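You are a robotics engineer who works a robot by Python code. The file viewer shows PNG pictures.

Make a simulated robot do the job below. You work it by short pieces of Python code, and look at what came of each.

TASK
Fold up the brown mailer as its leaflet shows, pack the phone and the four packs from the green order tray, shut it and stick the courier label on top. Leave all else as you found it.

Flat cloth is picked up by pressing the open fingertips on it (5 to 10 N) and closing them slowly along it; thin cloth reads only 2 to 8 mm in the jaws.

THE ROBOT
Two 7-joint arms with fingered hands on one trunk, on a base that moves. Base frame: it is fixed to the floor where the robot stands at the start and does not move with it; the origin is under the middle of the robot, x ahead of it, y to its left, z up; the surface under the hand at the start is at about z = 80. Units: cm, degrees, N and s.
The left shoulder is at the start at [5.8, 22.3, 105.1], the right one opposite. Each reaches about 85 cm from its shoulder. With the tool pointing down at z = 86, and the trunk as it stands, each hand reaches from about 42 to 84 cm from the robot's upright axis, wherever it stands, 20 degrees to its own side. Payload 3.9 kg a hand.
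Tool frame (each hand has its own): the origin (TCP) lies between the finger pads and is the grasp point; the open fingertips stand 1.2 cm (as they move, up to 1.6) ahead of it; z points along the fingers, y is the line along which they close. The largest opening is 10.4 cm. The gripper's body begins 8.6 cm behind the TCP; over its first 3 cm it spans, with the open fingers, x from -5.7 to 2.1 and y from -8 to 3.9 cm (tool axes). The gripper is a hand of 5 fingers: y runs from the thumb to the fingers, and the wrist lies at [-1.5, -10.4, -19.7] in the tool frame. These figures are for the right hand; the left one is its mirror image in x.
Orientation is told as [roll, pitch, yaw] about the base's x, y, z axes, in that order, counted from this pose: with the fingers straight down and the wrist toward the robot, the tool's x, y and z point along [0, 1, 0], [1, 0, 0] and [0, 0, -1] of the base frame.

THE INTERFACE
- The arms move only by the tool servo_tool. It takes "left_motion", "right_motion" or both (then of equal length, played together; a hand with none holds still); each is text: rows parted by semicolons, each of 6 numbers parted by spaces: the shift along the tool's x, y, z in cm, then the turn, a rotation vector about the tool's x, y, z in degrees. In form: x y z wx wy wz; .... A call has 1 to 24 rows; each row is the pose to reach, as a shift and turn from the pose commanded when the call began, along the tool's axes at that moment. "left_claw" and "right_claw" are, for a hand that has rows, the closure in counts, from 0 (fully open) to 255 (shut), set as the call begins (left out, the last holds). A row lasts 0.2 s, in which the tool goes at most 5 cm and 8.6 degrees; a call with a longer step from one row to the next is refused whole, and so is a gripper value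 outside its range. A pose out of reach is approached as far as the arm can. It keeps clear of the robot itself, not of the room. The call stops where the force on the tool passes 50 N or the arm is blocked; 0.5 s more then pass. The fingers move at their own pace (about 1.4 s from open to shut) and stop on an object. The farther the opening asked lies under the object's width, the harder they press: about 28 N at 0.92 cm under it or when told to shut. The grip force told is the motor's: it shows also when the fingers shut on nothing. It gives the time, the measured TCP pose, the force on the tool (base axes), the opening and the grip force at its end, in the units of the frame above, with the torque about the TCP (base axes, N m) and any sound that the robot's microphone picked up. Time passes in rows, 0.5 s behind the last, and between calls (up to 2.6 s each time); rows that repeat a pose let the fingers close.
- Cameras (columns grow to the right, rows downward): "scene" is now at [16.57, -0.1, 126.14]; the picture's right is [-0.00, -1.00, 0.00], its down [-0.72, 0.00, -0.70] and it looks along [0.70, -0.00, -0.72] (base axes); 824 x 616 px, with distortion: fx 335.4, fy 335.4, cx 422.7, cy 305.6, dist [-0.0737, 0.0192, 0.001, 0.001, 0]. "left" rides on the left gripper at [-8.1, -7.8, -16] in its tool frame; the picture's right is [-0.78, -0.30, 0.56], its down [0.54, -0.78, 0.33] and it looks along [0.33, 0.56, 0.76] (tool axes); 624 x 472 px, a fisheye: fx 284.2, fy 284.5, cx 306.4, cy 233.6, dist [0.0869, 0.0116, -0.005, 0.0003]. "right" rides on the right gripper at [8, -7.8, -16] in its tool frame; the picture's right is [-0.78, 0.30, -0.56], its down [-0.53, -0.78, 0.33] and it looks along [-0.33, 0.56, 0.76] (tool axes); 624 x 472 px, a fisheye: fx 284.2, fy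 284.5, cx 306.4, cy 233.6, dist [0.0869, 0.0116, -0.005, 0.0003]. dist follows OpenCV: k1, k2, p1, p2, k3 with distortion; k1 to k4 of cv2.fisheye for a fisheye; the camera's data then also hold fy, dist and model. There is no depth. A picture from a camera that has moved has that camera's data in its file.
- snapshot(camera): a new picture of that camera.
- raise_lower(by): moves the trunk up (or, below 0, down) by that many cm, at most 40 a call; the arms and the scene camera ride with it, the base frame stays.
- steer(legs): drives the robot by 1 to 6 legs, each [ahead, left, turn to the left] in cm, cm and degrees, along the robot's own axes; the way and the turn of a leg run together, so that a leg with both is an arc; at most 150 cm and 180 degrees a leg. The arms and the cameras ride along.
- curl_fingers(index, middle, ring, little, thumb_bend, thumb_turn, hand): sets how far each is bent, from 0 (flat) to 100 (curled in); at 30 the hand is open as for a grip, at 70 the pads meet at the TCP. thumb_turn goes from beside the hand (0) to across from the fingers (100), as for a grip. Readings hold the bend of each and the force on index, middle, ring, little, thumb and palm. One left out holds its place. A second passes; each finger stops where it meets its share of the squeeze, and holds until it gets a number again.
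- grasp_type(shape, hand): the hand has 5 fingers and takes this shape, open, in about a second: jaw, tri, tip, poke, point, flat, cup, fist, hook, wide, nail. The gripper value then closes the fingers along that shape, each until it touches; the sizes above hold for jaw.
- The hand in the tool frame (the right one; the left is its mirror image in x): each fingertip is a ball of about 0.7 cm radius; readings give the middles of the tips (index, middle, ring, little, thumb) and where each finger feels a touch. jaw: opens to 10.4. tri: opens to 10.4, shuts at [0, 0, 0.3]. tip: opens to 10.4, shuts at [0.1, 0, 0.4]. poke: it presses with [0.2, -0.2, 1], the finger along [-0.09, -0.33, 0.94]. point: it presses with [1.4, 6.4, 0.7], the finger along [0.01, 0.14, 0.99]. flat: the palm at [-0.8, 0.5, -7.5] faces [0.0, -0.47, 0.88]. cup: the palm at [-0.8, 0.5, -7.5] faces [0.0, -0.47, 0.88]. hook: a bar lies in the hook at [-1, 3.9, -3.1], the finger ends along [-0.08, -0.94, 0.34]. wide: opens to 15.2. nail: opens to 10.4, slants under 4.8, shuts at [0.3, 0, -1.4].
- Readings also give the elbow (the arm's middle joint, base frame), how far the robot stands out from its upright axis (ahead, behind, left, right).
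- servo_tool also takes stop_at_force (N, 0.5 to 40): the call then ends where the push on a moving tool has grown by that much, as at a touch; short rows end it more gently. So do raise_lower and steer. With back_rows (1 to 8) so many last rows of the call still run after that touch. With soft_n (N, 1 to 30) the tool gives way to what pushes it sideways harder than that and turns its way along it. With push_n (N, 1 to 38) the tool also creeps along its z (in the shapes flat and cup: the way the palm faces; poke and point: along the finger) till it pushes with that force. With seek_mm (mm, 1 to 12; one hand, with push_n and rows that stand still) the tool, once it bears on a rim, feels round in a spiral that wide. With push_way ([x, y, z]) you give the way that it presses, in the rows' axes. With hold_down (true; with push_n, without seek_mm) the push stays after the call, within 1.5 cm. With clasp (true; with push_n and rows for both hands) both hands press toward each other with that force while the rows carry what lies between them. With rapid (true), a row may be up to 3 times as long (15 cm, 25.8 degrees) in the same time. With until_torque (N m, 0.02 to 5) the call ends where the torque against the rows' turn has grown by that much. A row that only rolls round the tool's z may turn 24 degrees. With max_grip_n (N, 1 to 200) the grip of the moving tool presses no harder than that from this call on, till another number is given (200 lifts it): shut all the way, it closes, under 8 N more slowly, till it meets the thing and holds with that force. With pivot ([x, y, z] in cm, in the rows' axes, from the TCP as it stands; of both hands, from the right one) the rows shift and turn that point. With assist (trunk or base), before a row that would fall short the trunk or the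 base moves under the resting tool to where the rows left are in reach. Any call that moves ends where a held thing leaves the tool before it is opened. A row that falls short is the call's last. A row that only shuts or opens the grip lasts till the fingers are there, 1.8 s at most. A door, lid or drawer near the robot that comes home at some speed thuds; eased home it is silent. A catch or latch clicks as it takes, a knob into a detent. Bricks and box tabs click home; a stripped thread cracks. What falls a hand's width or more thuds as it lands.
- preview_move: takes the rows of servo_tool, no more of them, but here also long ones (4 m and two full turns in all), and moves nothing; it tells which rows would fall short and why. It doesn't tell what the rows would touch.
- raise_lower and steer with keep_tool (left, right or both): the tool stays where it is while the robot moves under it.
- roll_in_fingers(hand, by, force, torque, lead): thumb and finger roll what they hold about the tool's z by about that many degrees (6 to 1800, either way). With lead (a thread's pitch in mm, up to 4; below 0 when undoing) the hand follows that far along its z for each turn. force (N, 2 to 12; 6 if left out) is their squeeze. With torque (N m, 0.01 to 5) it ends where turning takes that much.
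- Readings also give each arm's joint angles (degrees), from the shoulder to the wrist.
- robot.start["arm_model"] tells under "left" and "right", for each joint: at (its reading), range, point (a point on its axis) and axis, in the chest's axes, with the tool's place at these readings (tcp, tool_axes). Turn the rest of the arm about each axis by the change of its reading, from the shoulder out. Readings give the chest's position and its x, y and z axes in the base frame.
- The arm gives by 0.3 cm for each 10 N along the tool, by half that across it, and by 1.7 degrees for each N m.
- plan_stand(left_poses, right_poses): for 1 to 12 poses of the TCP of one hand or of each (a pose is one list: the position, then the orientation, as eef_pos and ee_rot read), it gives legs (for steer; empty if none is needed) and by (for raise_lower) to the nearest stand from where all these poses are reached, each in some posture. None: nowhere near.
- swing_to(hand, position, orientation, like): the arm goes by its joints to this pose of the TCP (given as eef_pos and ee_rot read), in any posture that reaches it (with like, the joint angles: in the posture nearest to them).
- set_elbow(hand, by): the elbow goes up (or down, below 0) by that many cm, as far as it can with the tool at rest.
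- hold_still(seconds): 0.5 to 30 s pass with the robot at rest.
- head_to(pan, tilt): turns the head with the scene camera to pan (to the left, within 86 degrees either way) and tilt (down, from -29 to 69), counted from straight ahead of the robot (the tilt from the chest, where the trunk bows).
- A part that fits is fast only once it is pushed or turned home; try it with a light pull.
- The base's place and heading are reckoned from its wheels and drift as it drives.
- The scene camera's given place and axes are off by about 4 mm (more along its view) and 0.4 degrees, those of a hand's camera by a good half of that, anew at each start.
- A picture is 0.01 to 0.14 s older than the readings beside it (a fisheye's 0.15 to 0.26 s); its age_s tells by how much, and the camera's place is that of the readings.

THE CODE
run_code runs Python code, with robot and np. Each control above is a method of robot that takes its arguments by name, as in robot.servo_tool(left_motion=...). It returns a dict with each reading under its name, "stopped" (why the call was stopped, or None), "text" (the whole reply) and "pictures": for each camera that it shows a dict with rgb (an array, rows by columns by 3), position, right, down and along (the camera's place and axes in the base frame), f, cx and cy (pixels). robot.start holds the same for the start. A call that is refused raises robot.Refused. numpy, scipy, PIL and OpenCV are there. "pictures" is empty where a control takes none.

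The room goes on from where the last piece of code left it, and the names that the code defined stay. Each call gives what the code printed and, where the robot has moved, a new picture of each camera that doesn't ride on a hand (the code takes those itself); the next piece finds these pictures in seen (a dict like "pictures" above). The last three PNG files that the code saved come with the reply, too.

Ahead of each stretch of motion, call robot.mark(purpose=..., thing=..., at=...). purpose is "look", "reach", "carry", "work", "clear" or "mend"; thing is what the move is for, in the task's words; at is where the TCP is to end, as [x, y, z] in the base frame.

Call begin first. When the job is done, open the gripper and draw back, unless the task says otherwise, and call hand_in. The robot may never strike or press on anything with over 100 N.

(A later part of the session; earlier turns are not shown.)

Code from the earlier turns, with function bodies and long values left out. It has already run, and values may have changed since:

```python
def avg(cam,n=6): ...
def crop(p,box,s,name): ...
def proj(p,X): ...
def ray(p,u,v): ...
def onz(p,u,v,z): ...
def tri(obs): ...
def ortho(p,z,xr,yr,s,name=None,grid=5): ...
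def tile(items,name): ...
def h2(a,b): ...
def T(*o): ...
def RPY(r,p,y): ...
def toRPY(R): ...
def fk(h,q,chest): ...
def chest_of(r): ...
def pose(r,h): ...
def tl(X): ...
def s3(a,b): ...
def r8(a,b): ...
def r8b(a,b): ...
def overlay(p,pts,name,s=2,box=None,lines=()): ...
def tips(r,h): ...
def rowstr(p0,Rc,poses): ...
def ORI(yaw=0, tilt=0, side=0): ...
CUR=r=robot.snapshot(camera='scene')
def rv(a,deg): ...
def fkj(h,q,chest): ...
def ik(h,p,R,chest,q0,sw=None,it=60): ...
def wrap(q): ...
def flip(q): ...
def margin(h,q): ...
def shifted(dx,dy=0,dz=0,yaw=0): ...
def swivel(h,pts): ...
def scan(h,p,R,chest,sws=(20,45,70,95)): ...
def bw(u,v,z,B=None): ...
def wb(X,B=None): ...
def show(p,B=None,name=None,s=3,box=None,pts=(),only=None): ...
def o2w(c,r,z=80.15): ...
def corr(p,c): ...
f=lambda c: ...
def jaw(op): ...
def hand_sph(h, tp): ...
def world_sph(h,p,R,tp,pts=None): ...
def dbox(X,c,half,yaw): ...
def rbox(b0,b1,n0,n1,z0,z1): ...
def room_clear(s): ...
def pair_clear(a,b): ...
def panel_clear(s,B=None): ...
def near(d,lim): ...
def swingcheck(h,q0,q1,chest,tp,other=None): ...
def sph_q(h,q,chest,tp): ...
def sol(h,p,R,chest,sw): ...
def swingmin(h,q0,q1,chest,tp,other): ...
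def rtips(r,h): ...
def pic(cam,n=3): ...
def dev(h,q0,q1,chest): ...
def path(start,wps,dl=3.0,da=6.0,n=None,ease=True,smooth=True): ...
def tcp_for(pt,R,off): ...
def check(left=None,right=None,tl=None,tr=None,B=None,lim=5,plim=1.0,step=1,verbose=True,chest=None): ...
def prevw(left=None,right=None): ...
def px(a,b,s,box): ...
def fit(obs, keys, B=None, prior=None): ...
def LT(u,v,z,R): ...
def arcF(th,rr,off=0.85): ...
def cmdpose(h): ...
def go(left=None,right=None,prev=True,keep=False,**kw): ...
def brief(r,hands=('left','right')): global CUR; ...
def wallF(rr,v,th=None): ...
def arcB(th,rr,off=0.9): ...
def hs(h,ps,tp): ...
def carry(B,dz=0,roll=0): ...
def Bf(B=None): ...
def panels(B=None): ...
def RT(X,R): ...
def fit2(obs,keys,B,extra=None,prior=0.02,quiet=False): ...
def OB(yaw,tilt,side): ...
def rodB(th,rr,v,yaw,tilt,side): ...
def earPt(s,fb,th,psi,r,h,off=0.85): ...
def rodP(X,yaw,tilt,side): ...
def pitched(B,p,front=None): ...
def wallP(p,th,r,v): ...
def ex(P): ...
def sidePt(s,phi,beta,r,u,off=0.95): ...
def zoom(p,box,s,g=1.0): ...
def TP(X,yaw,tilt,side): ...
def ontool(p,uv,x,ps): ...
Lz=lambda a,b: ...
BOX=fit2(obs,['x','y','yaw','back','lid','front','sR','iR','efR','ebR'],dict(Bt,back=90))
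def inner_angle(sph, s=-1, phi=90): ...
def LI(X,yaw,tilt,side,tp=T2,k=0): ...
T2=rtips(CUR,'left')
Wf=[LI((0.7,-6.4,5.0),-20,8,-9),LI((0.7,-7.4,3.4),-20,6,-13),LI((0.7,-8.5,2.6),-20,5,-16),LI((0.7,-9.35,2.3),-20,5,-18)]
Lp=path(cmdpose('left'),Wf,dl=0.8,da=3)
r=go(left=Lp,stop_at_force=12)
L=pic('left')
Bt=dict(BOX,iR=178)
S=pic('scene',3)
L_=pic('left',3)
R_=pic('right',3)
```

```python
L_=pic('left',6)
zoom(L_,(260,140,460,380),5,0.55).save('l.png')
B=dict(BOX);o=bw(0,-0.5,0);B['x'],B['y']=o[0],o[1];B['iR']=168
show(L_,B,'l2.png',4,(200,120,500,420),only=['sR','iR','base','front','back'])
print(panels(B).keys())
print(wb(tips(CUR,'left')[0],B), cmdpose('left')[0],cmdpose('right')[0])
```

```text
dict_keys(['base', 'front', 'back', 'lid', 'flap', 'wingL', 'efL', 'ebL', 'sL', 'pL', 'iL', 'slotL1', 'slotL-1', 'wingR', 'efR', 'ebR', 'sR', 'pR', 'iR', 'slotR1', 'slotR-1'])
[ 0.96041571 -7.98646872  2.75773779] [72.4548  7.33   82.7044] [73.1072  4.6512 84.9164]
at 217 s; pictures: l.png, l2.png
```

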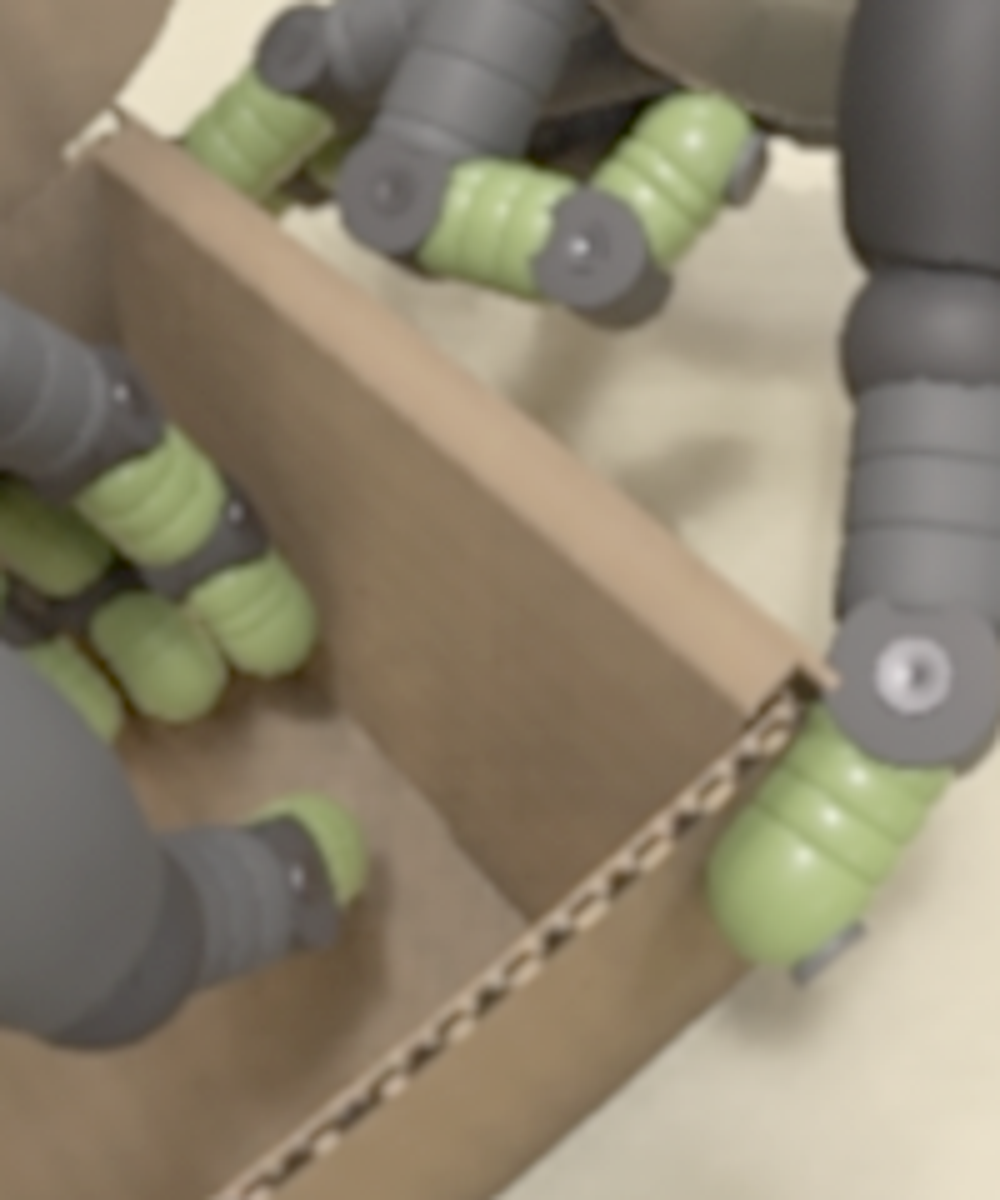

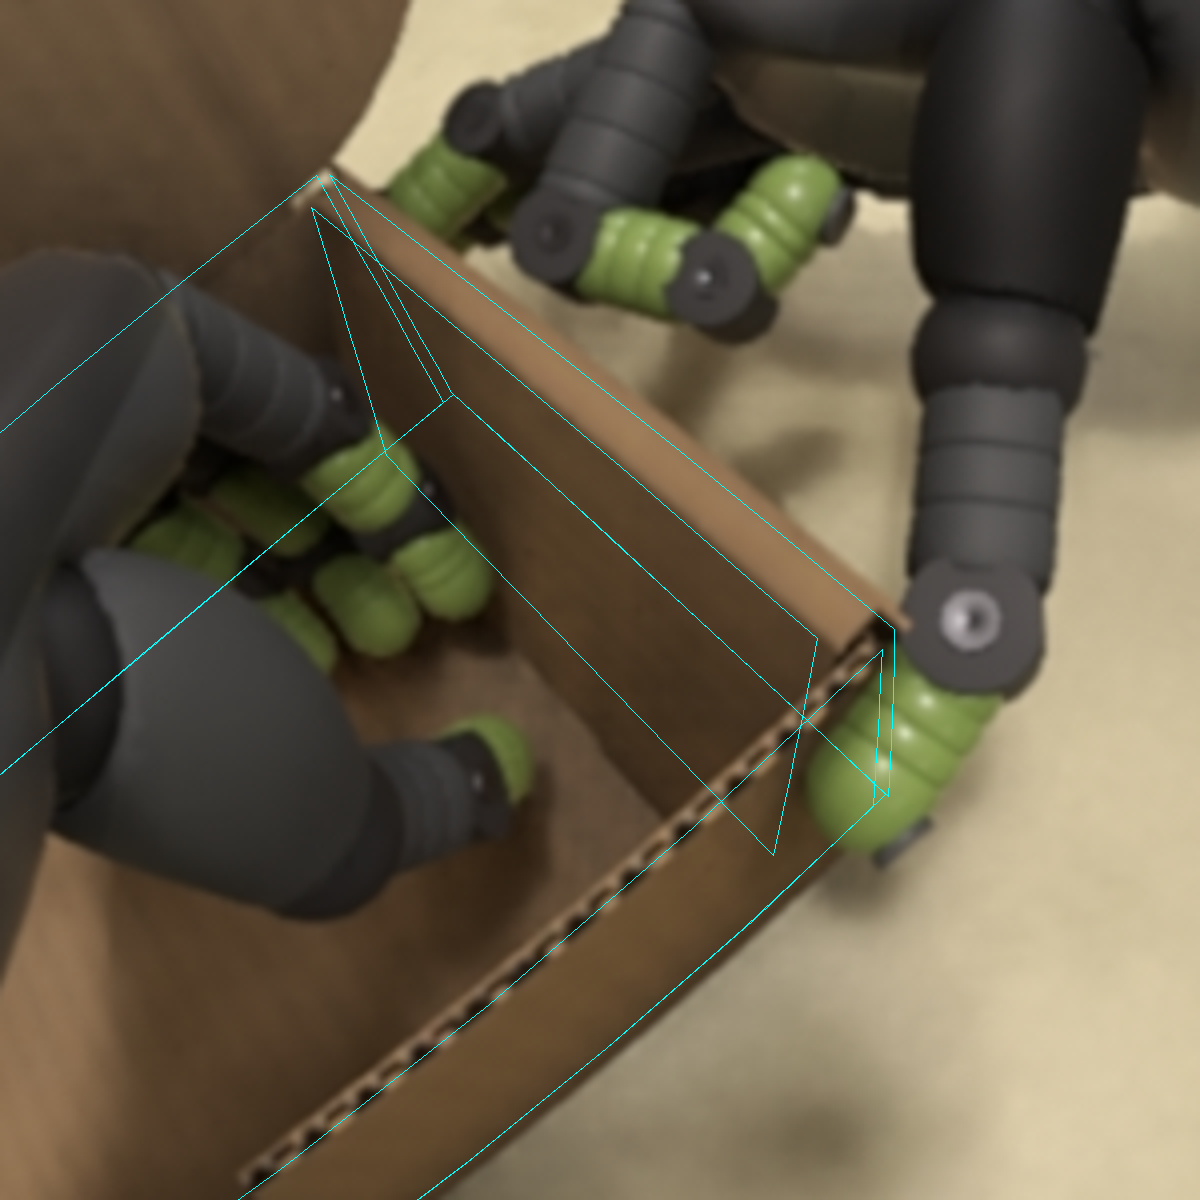

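```python
tgt=LI((0.9,-10.1,2.45),-20,5,-18)
pl=path(cmdpose('left'),[tgt],dl=0.3,ease=False)
print(len(pl));check(left=pl,step=3,plim=0)
robot.mark(purpose='work',thing='right inner wall of the mailer',at=tgt[0].round(1).tolist())
r=go(left=pl+[pl[-1]],stop_at_force=16)
brief(r)
print(wb(tips(CUR,'left')[0],B))
L_=pic('left',4);zoom(L_,(200,120,500,420),4,0.6).save('l.png')
```

```text
5
0  l:[72.5  7.1 82.7] {'table': 1.3} pair 3.0
3  l:[72.8  6.3 82.5] {'table': 1.1} pair 2.5
4  l:[72.9  6.  82.5] {'table': 1.1} pair 2.4
t 219.2 stopped: None
left [72.76, 6.85, 82.92] [-17.7, -5.0, 8.0] F [-6.4, 12.5, 7.3] op 1.76 g 0.1 ff [16.2, 0.1, 0.1, 0.0, 0.0, 0.0] q [43, 13, -40, 89, 18, -69, 48] sw 35 {'table': 1.5}
  > left_touch: [[-0.96, 1.53, 1.18], -, -, -, -]
  > right_touch: [-, [-1.19, 7.19, -0.96], -, -, [1.21, -5.79, -2.01]]
t 219.2 stopped: None
left [72.76, 6.85, 82.92] [-17.7, -5.0, 8.0] F [-6.4, 12.5, 7.3] op 1.76 g 0.1 ff [16.2, 0.1, 0.1, 0.0, 0.0, 0.0] q [43, 13, -40, 89, 18, -69, 48] sw 35 {'table': 1.5}
right [73.46, 4.25, 84.9] [64.7, -1.0, 28.8] F [5.0, -10.0, 1.3] op 6.65 g 10.2 ff [0.0, 9.4, 0.1, 0.0, 11.8, 0.1] q [58, 23, -63, 55, 129, -44, -10] sw 65 {'table': 1.1}
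  > left_touch: [[-0.96, 1.53, 1.18], -, -, -, -]
  > right_touch: [-, [-1.19, 7.19, -0.96], -, -, [1.21, -5.79, -2.01]]
[ 1.05921934 -8.68559603  2.86795854]
at 219 s; pictures: scene, l.png
```

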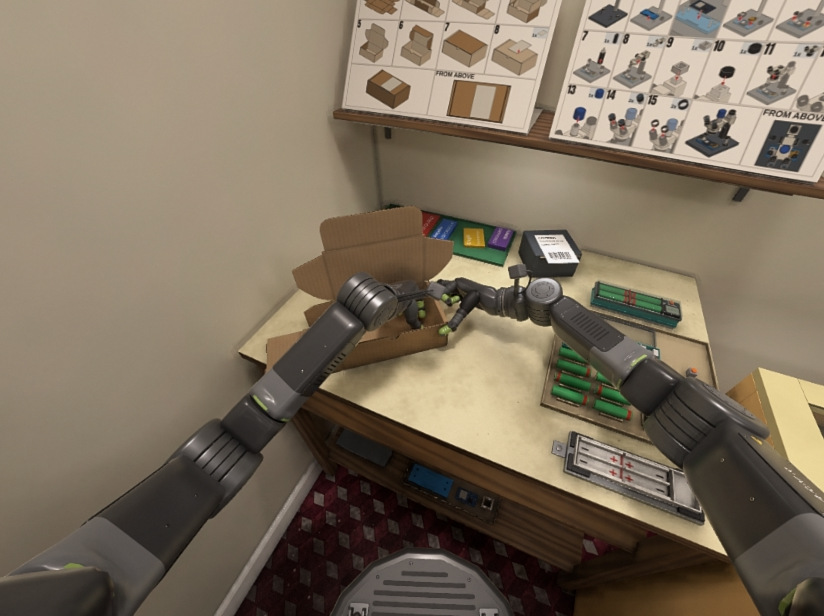

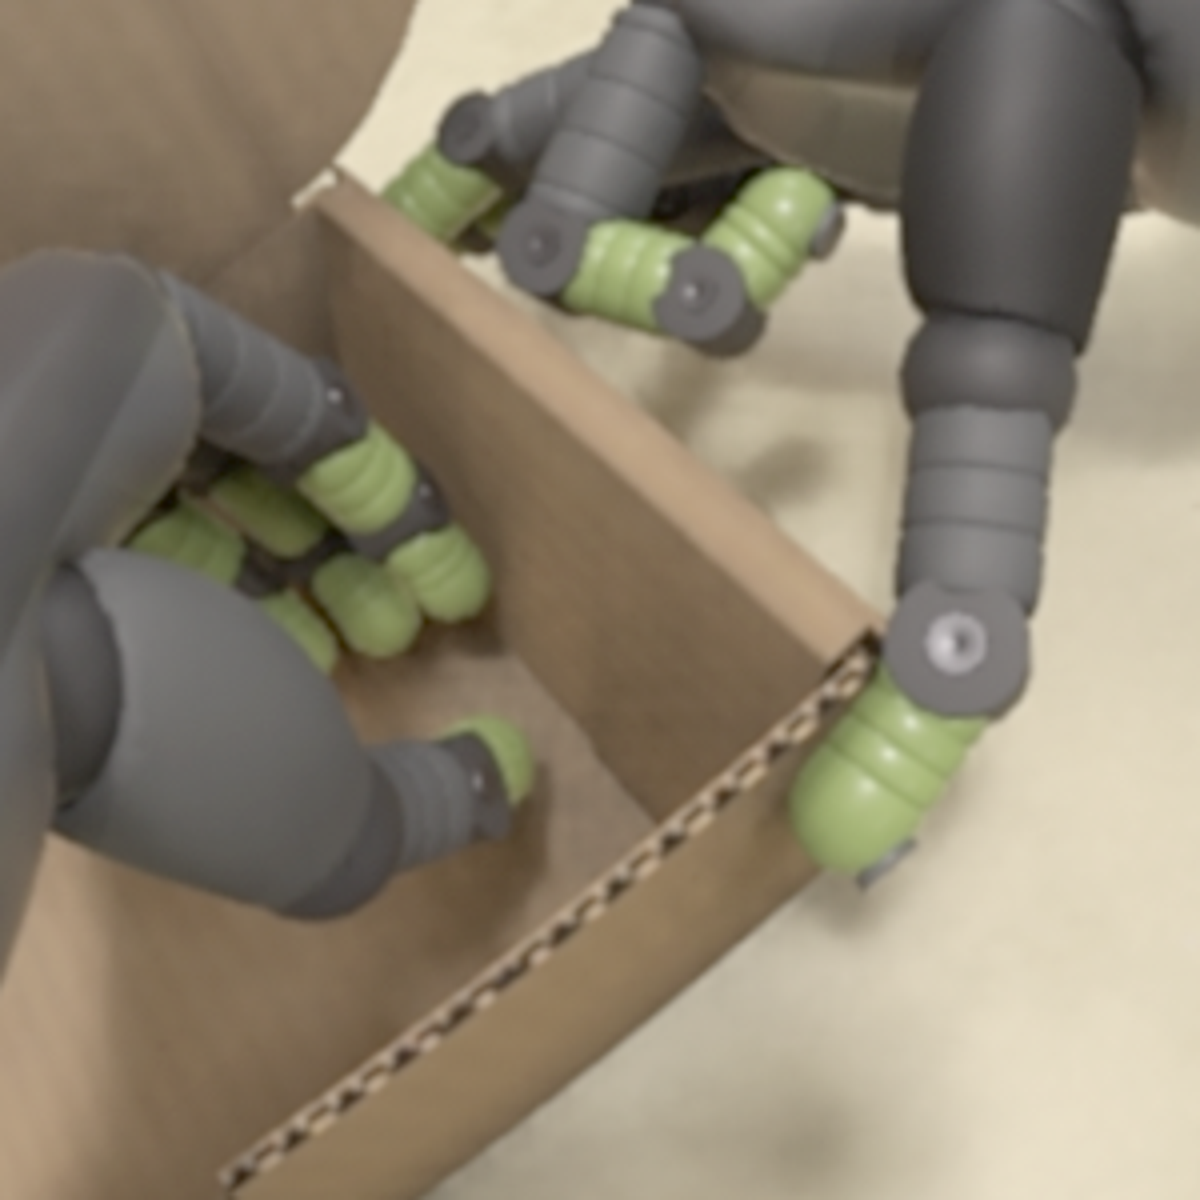

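```python
L_=pic('left',8);R_=pic('right',8);S=pic('scene',6)
zoom(L_,(380,240,450,310),14,0.6).save('l.png')
zoom(R_,(220,160,380,400),5,0.6).save('r.png')
zoom(L_,(260,140,330,210),14,0.6).save('l2.png')
```

```text
at 219 s; pictures: l.png, r.png, l2.png
```

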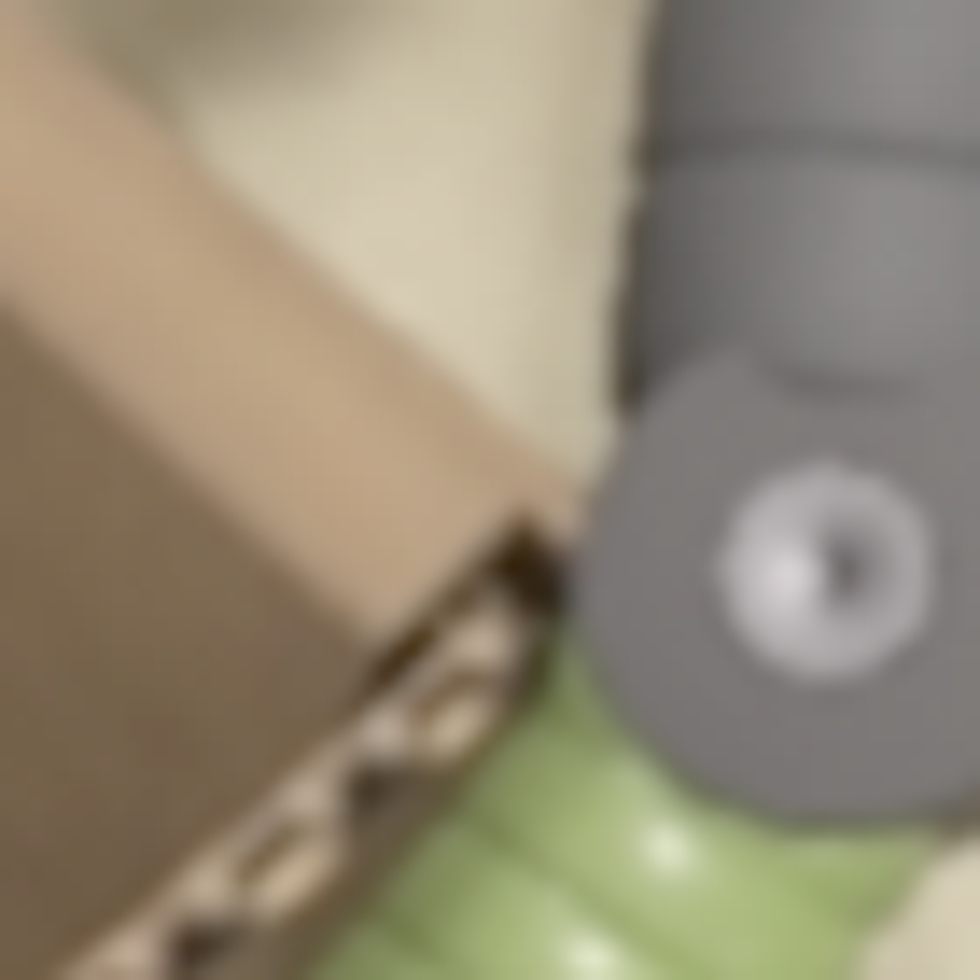

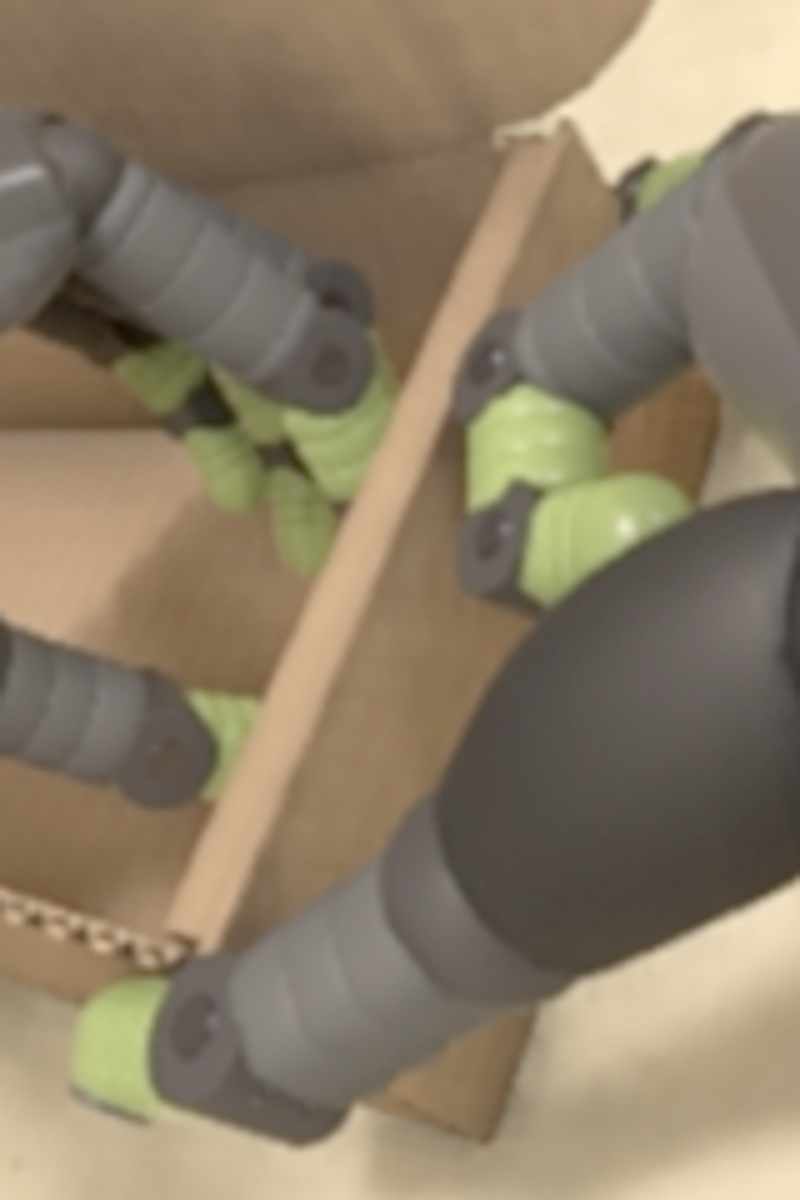

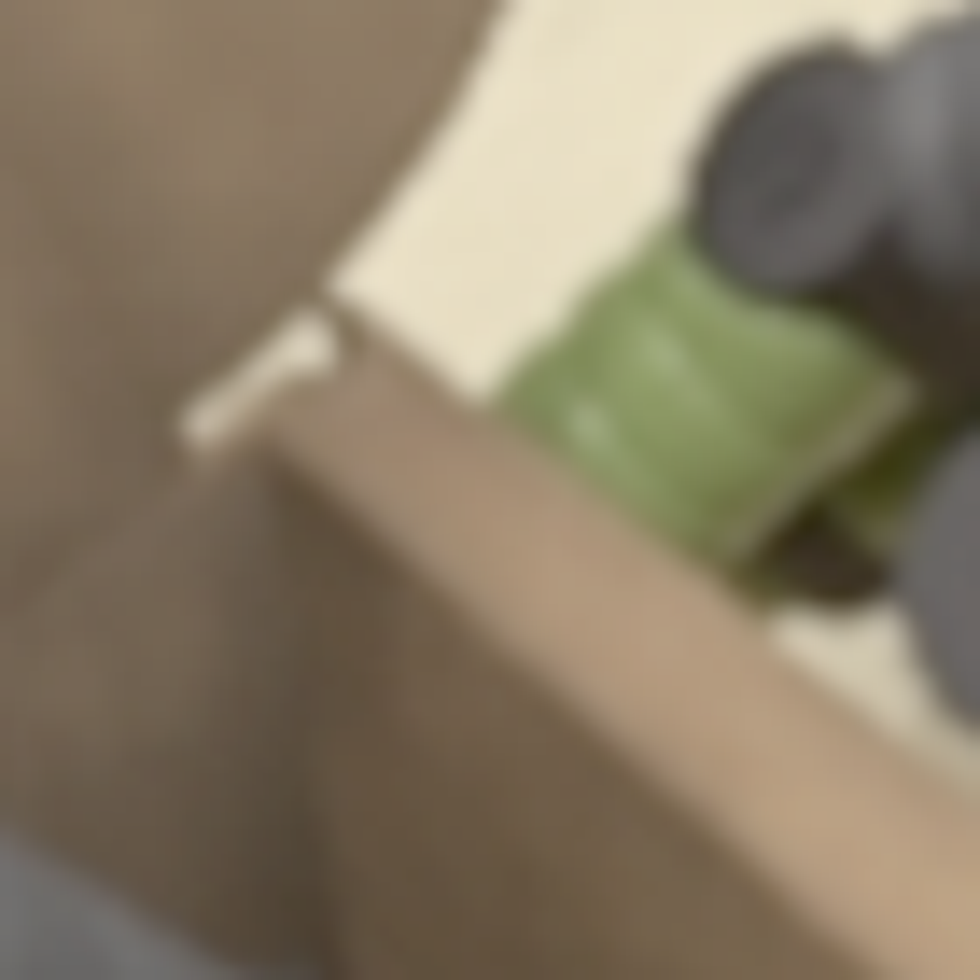

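```python
lp=lambda a,b:px(a,b,4,(200,120)); l14=lambda a,b:px(a,b,14,(380,240)); l14b=lambda a,b:px(a,b,14,(260,140)); rp=lambda a,b:px(a,b,5,(220,160))
def T(*o):
    X=tri(list(o));return X
pts={'sp_in_front':((L_,*l14(372,645)),(R_,*rp(168,925))),
'sp_in_back':((L_,*l14b(255,420)),(R_,*rp(510,148))),
'side_back_top':((L_,*l14b(340,290)),(R_,*rp(568,120))),
'notch':((L_,*l14(525,515)),(R_,*rp(200,935)))}
for k,o in pts.items():
    X=tri(list(o));X0=X[0] if isinstance(X,tuple) else X
    print(k,X,wb(X0,BOX).round(2))
for nm,p,uv,z in [('side front bottom',R_,rp(490,1140),80.0),('side back bottom',R_,rp(718,430),80.0),('foot1',L_,lp(510,648),80.15),('foot2',L_,lp(595,745),80.15),('tab',L_,lp(598,757),80.15),('tab2',L_,lp(655,820),80.15),('backcrease',R_,rp(0,428),80.15),('backcrease',R_,rp(180,428),80.15)]:
    print(nm,wb(onz(p,*uv,z),BOX).round(2))
print(wb(tips(CUR,'left')[0],BOX))
```

```text
sp_in_front (array([68.98821792,  1.39959624, 87.19353767]), array([0.1, 0.1])) [ -6.11 -11.16   7.19]
sp_in_back (array([79.75193738,  6.74600898, 87.39429634]), array([0.01, 0.01])) [  5.91 -11.39   7.39]
side_back_top (array([80.54002463,  6.20529007, 87.39178302]), array([0.01, 0.01])) [  6.36 -12.23   7.39]
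notch (array([69.21547012,  0.80406654, 87.35579157]), array([0.12, 0.12])) [ -6.18 -11.8    7.36]
side front bottom [ -6.35 -11.71   0.  ]
side back bottom [  6.33 -11.98   0.  ]
foot1 [ 0.54 -9.2   0.15]
foot2 [-2.15 -9.14  0.15]
tab [-2.36 -9.03  0.15]
tab2 [-3.97 -9.01  0.15]
backcrease [6.99 8.38 0.15]
backcrease [6.76 1.5  0.15]
[ 1.05921934 -9.18559603  2.86795854]
at 219 s; pictures: none, as the robot has not moved
```

```python
def bd(u,v,z): return bw(u,v,z)-bw(0,0,0)
def rel(h,ds,dl=0.3,**kw):
    p,R=cmdpose(h);return path((p,R),[(p+np.array(d),R) for d in ds],dl=dl,ease=False,**kw)
pl=rel('left',[bd(0,-0.25,0.8),bd(0,-1.0,1.15)],dl=0.25)
print(len(pl))
robot.mark(purpose='work',thing='right inner wall of the mailer',at=pl[-1][0].round(1).tolist())
r=go(left=pl+[pl[-1]])
brief(r)
print(wb(tips(CUR,'left')[0],BOX))
L_=pic('left',4);zoom(L_,(200,120,500,420),4,0.6).save('l.png')
R_=pic('right',4);zoom(R_,(100,120,400,420),4,0.6).save('r.png')
```

```text
7
t 221.4 stopped: None
left [73.22, 5.77, 83.31] [-17.5, -4.6, 7.9] F [-1.5, 7.2, -2.8] op 1.9 g 0.0 ff [7.5, 0.0, 0.0, 0.0, 0.0, 0.0] q [44, 11, -41, 88, 18, -70, 48] sw 34 {'table': 1.9}
  > left_touch: [[-1.1, 2.56, 0.57], -, -, -, -]
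  > right_touch: [-, [-1.26, 7.25, -0.79], -, -, [1.34, -5.81, -1.75]]
t 221.4 stopped: None
left [73.22, 5.77, 83.31] [-17.5, -4.6, 7.9] F [-1.5, 7.2, -2.8] op 1.9 g 0.0 ff [7.5, 0.0, 0.0, 0.0, 0.0, 0.0] q [44, 11, -41, 88, 18, -70, 48] sw 34 {'table': 1.9}
right [73.47, 4.42, 84.99] [64.7, -0.6, 28.8] F [2.7, -7.5, 3.1] op 6.65 g 9.1 ff [0.0, 8.5, 0.1, 0.0, 9.8, 0.0] q [58, 23, -63, 56, 128, -43, -9] sw 65 {'table': 1.1}
  > left_touch: [[-1.1, 2.56, 0.57], -, -, -, -]
  > right_touch: [-, [-1.26, 7.25, -0.79], -, -, [1.34, -5.81, -1.75]]
[  1.22882768 -10.57603473   3.12887202]
at 221 s; pictures: scene, l.png, r.png
```

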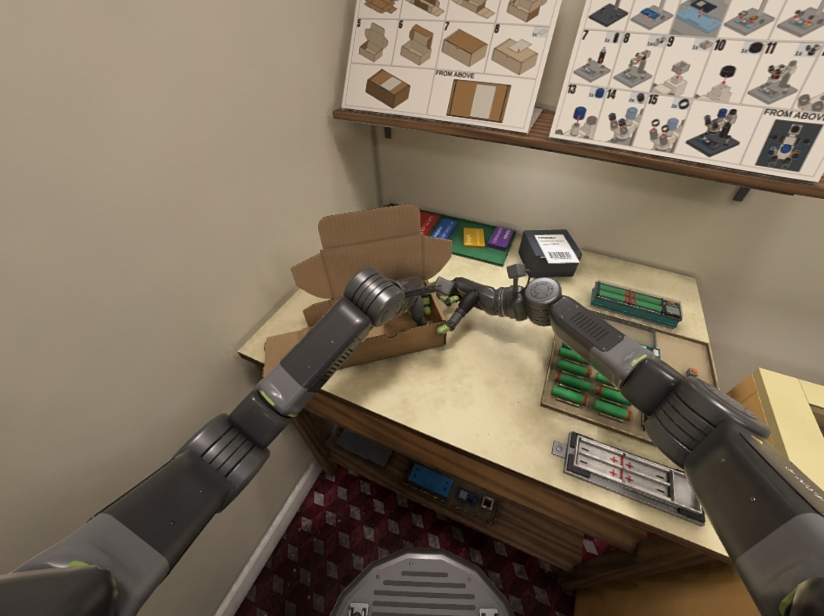

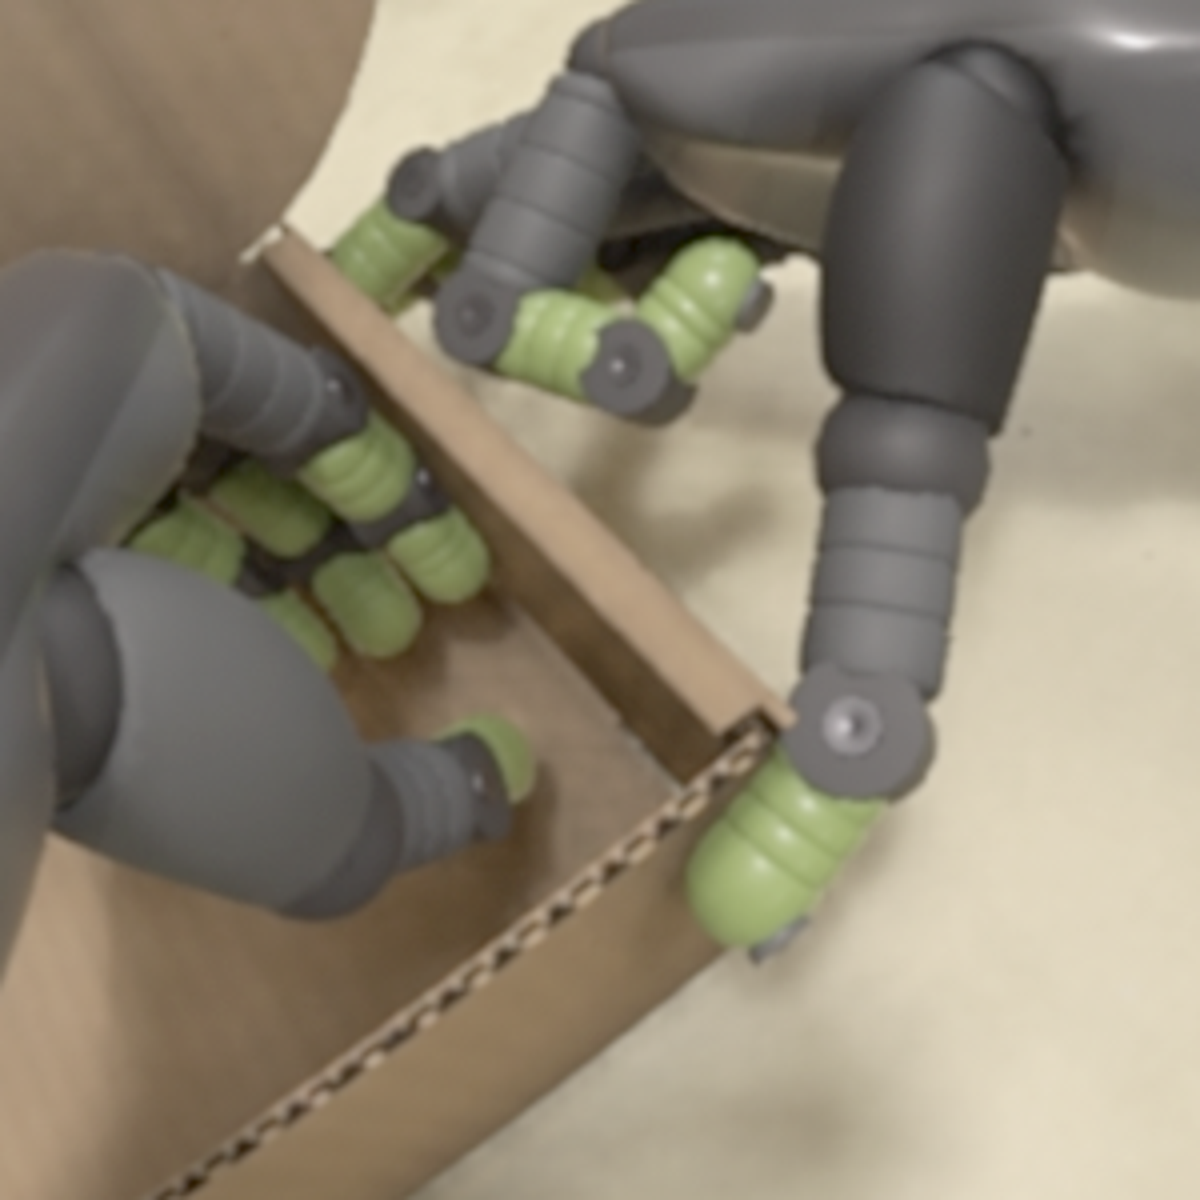

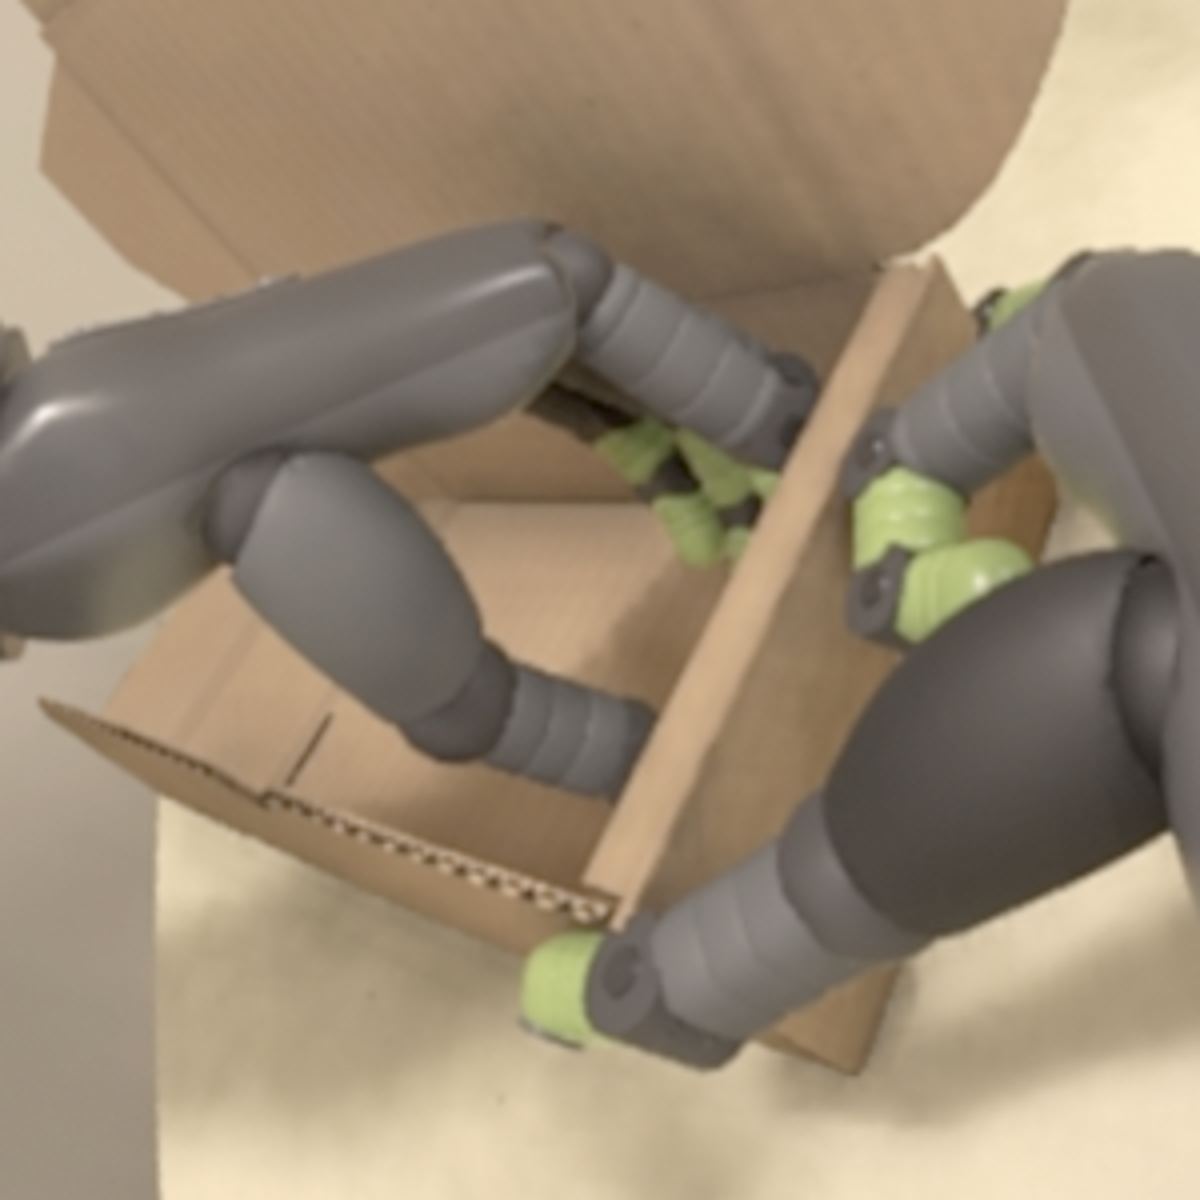

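```python
L_=pic('left',8)
zoom(L_,(310,250,390,330),14,0.55).save('l.png')
rp=lambda a,b:px(a,b,4,(100,120))
for nm,p,uv,z in [('side front bottom',R_,rp(858,1073),80.0),('side back bottom',R_,rp(1057,505),80.0),('foot1',L_,lp(510,600),80.4),('foot2',L_,lp(620,715),80.4),('tab',L_,lp(620,725),80.15),('tab2',L_,lp(680,785),80.15)]:
    print(nm,wb(onz(p,*uv,z),BOX).round(2))
for k,o in {'sp_in_front':((L_,*lp(718,738)),(R_,*rp(585,878))),'sp_in_back':((L_,*lp(262,258)),(R_,*rp(888,268))),'side_back_top':((L_,*lp(283,222)),(R_,*rp(935,255))),'side_front_top':((L_,*lp(793,722)),(R_,*rp(618,930)))}.items():
    X,res=tri(list(o));print(k,res,wb(X,BOX).round(2))
print(CUR['left_fingertips'])
```

```text
side front bottom [ -6.34 -11.09   0.  ]
side back bottom [  6.42 -11.79   0.  ]
foot1 [  1.34 -11.07   0.4 ]
foot2 [ -2.08 -11.06   0.4 ]
tab [ -2.12 -10.96   0.15]
tab2 [ -3.77 -11.     0.15]
sp_in_front [0.15 0.15] [ -5.96 -10.82   7.91]
sp_in_back [0.17 0.17] [  5.96 -11.28   7.54]
side_back_top [0.08 0.08] [  6.44 -12.05   7.4 ]
side_front_top [0.1 0.1] [ -6.43 -11.57   7.77]
[[-0.6, 1.9, 0.54], [1.09, 1.68, 0.49], [2.76, 1.71, 0.0], [4.24, 1.97, -1.15], [-0.06, -1.78, 0.29]]
at 221 s; pictures: l.png
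```

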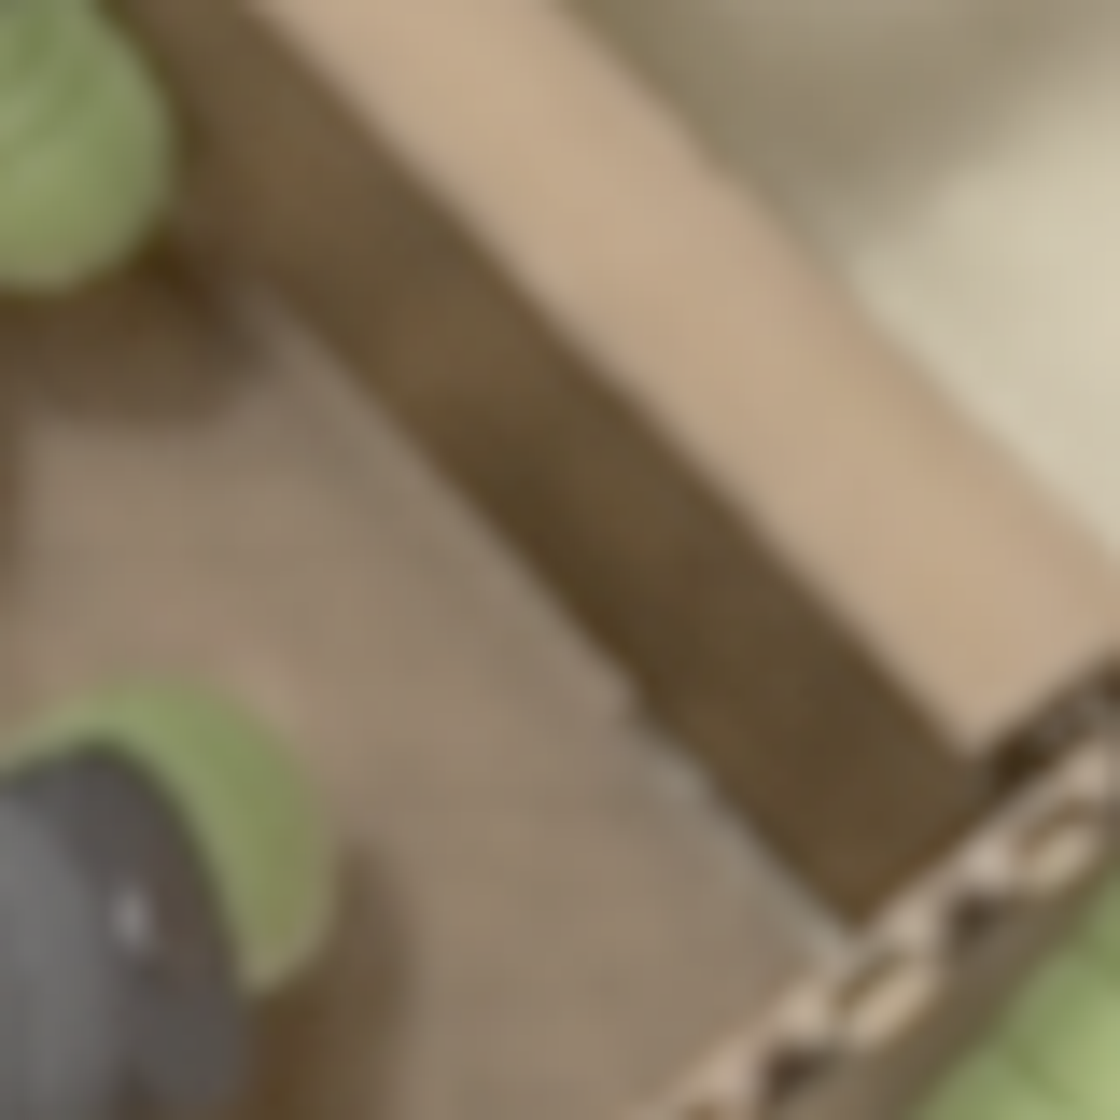

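```python
pl=rel('left',[bd(0,-0.1,-1.2)],dl=0.25)
robot.mark(purpose='work',thing='right inner wall of the mailer',at=pl[-1][0].round(1).tolist())
r=go(left=pl+[pl[-1]])
brief(r)
print(wb(tips(CUR,'left')[0],BOX))
L_=pic('left',4);zoom(L_,(200,120,500,420),4,0.6).save('l.png')
R_=pic('right',4);zoom(R_,(100,120,400,420),4,0.6).save('r.png')
```

```text
t 223.1 stopped: None
left [73.28, 5.56, 82.74] [-17.9, -5.2, 8.0] F [-3.6, 8.2, 3.4] op 1.82 g 0.0 ff [8.7, 0.1, 0.0, 0.0, 0.0, 0.0] q [43, 11, -41, 87, 18, -68, 48] sw 34 {'table': 1.4}
  > left_touch: [[-1.06, 2.19, 0.54], -, -, -, -]
  > right_touch: [-, [-1.19, 7.18, -0.67], -, -, [1.25, -5.81, -1.86]]
  > heard: click, click
t 223.1 stopped: None
left [73.28, 5.56, 82.74] [-17.9, -5.2, 8.0] F [-3.6, 8.2, 3.4] op 1.82 g 0.0 ff [8.7, 0.1, 0.0, 0.0, 0.0, 0.0] q [43, 11, -41, 87, 18, -68, 48] sw 34 {'table': 1.4}
right [73.36, 4.26, 84.86] [64.8, -1.0, 28.6] F [2.3, -7.9, 0.7] op 6.65 g 9.7 ff [0.0, 8.8, 0.0, 0.0, 10.6, 0.1] q [58, 23, -63, 56, 128, -43, -9] sw 65 {'table': 1.0}
  > left_touch: [[-1.06, 2.19, 0.54], -, -, -, -]
  > right_touch: [-, [-1.19, 7.18, -0.67], -, -, [1.25, -5.81, -1.86]]
  > heard: click, click
[  0.92393769 -10.67066857   2.66603914]
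at 223 s; pictures: scene, l.png, r.png
```

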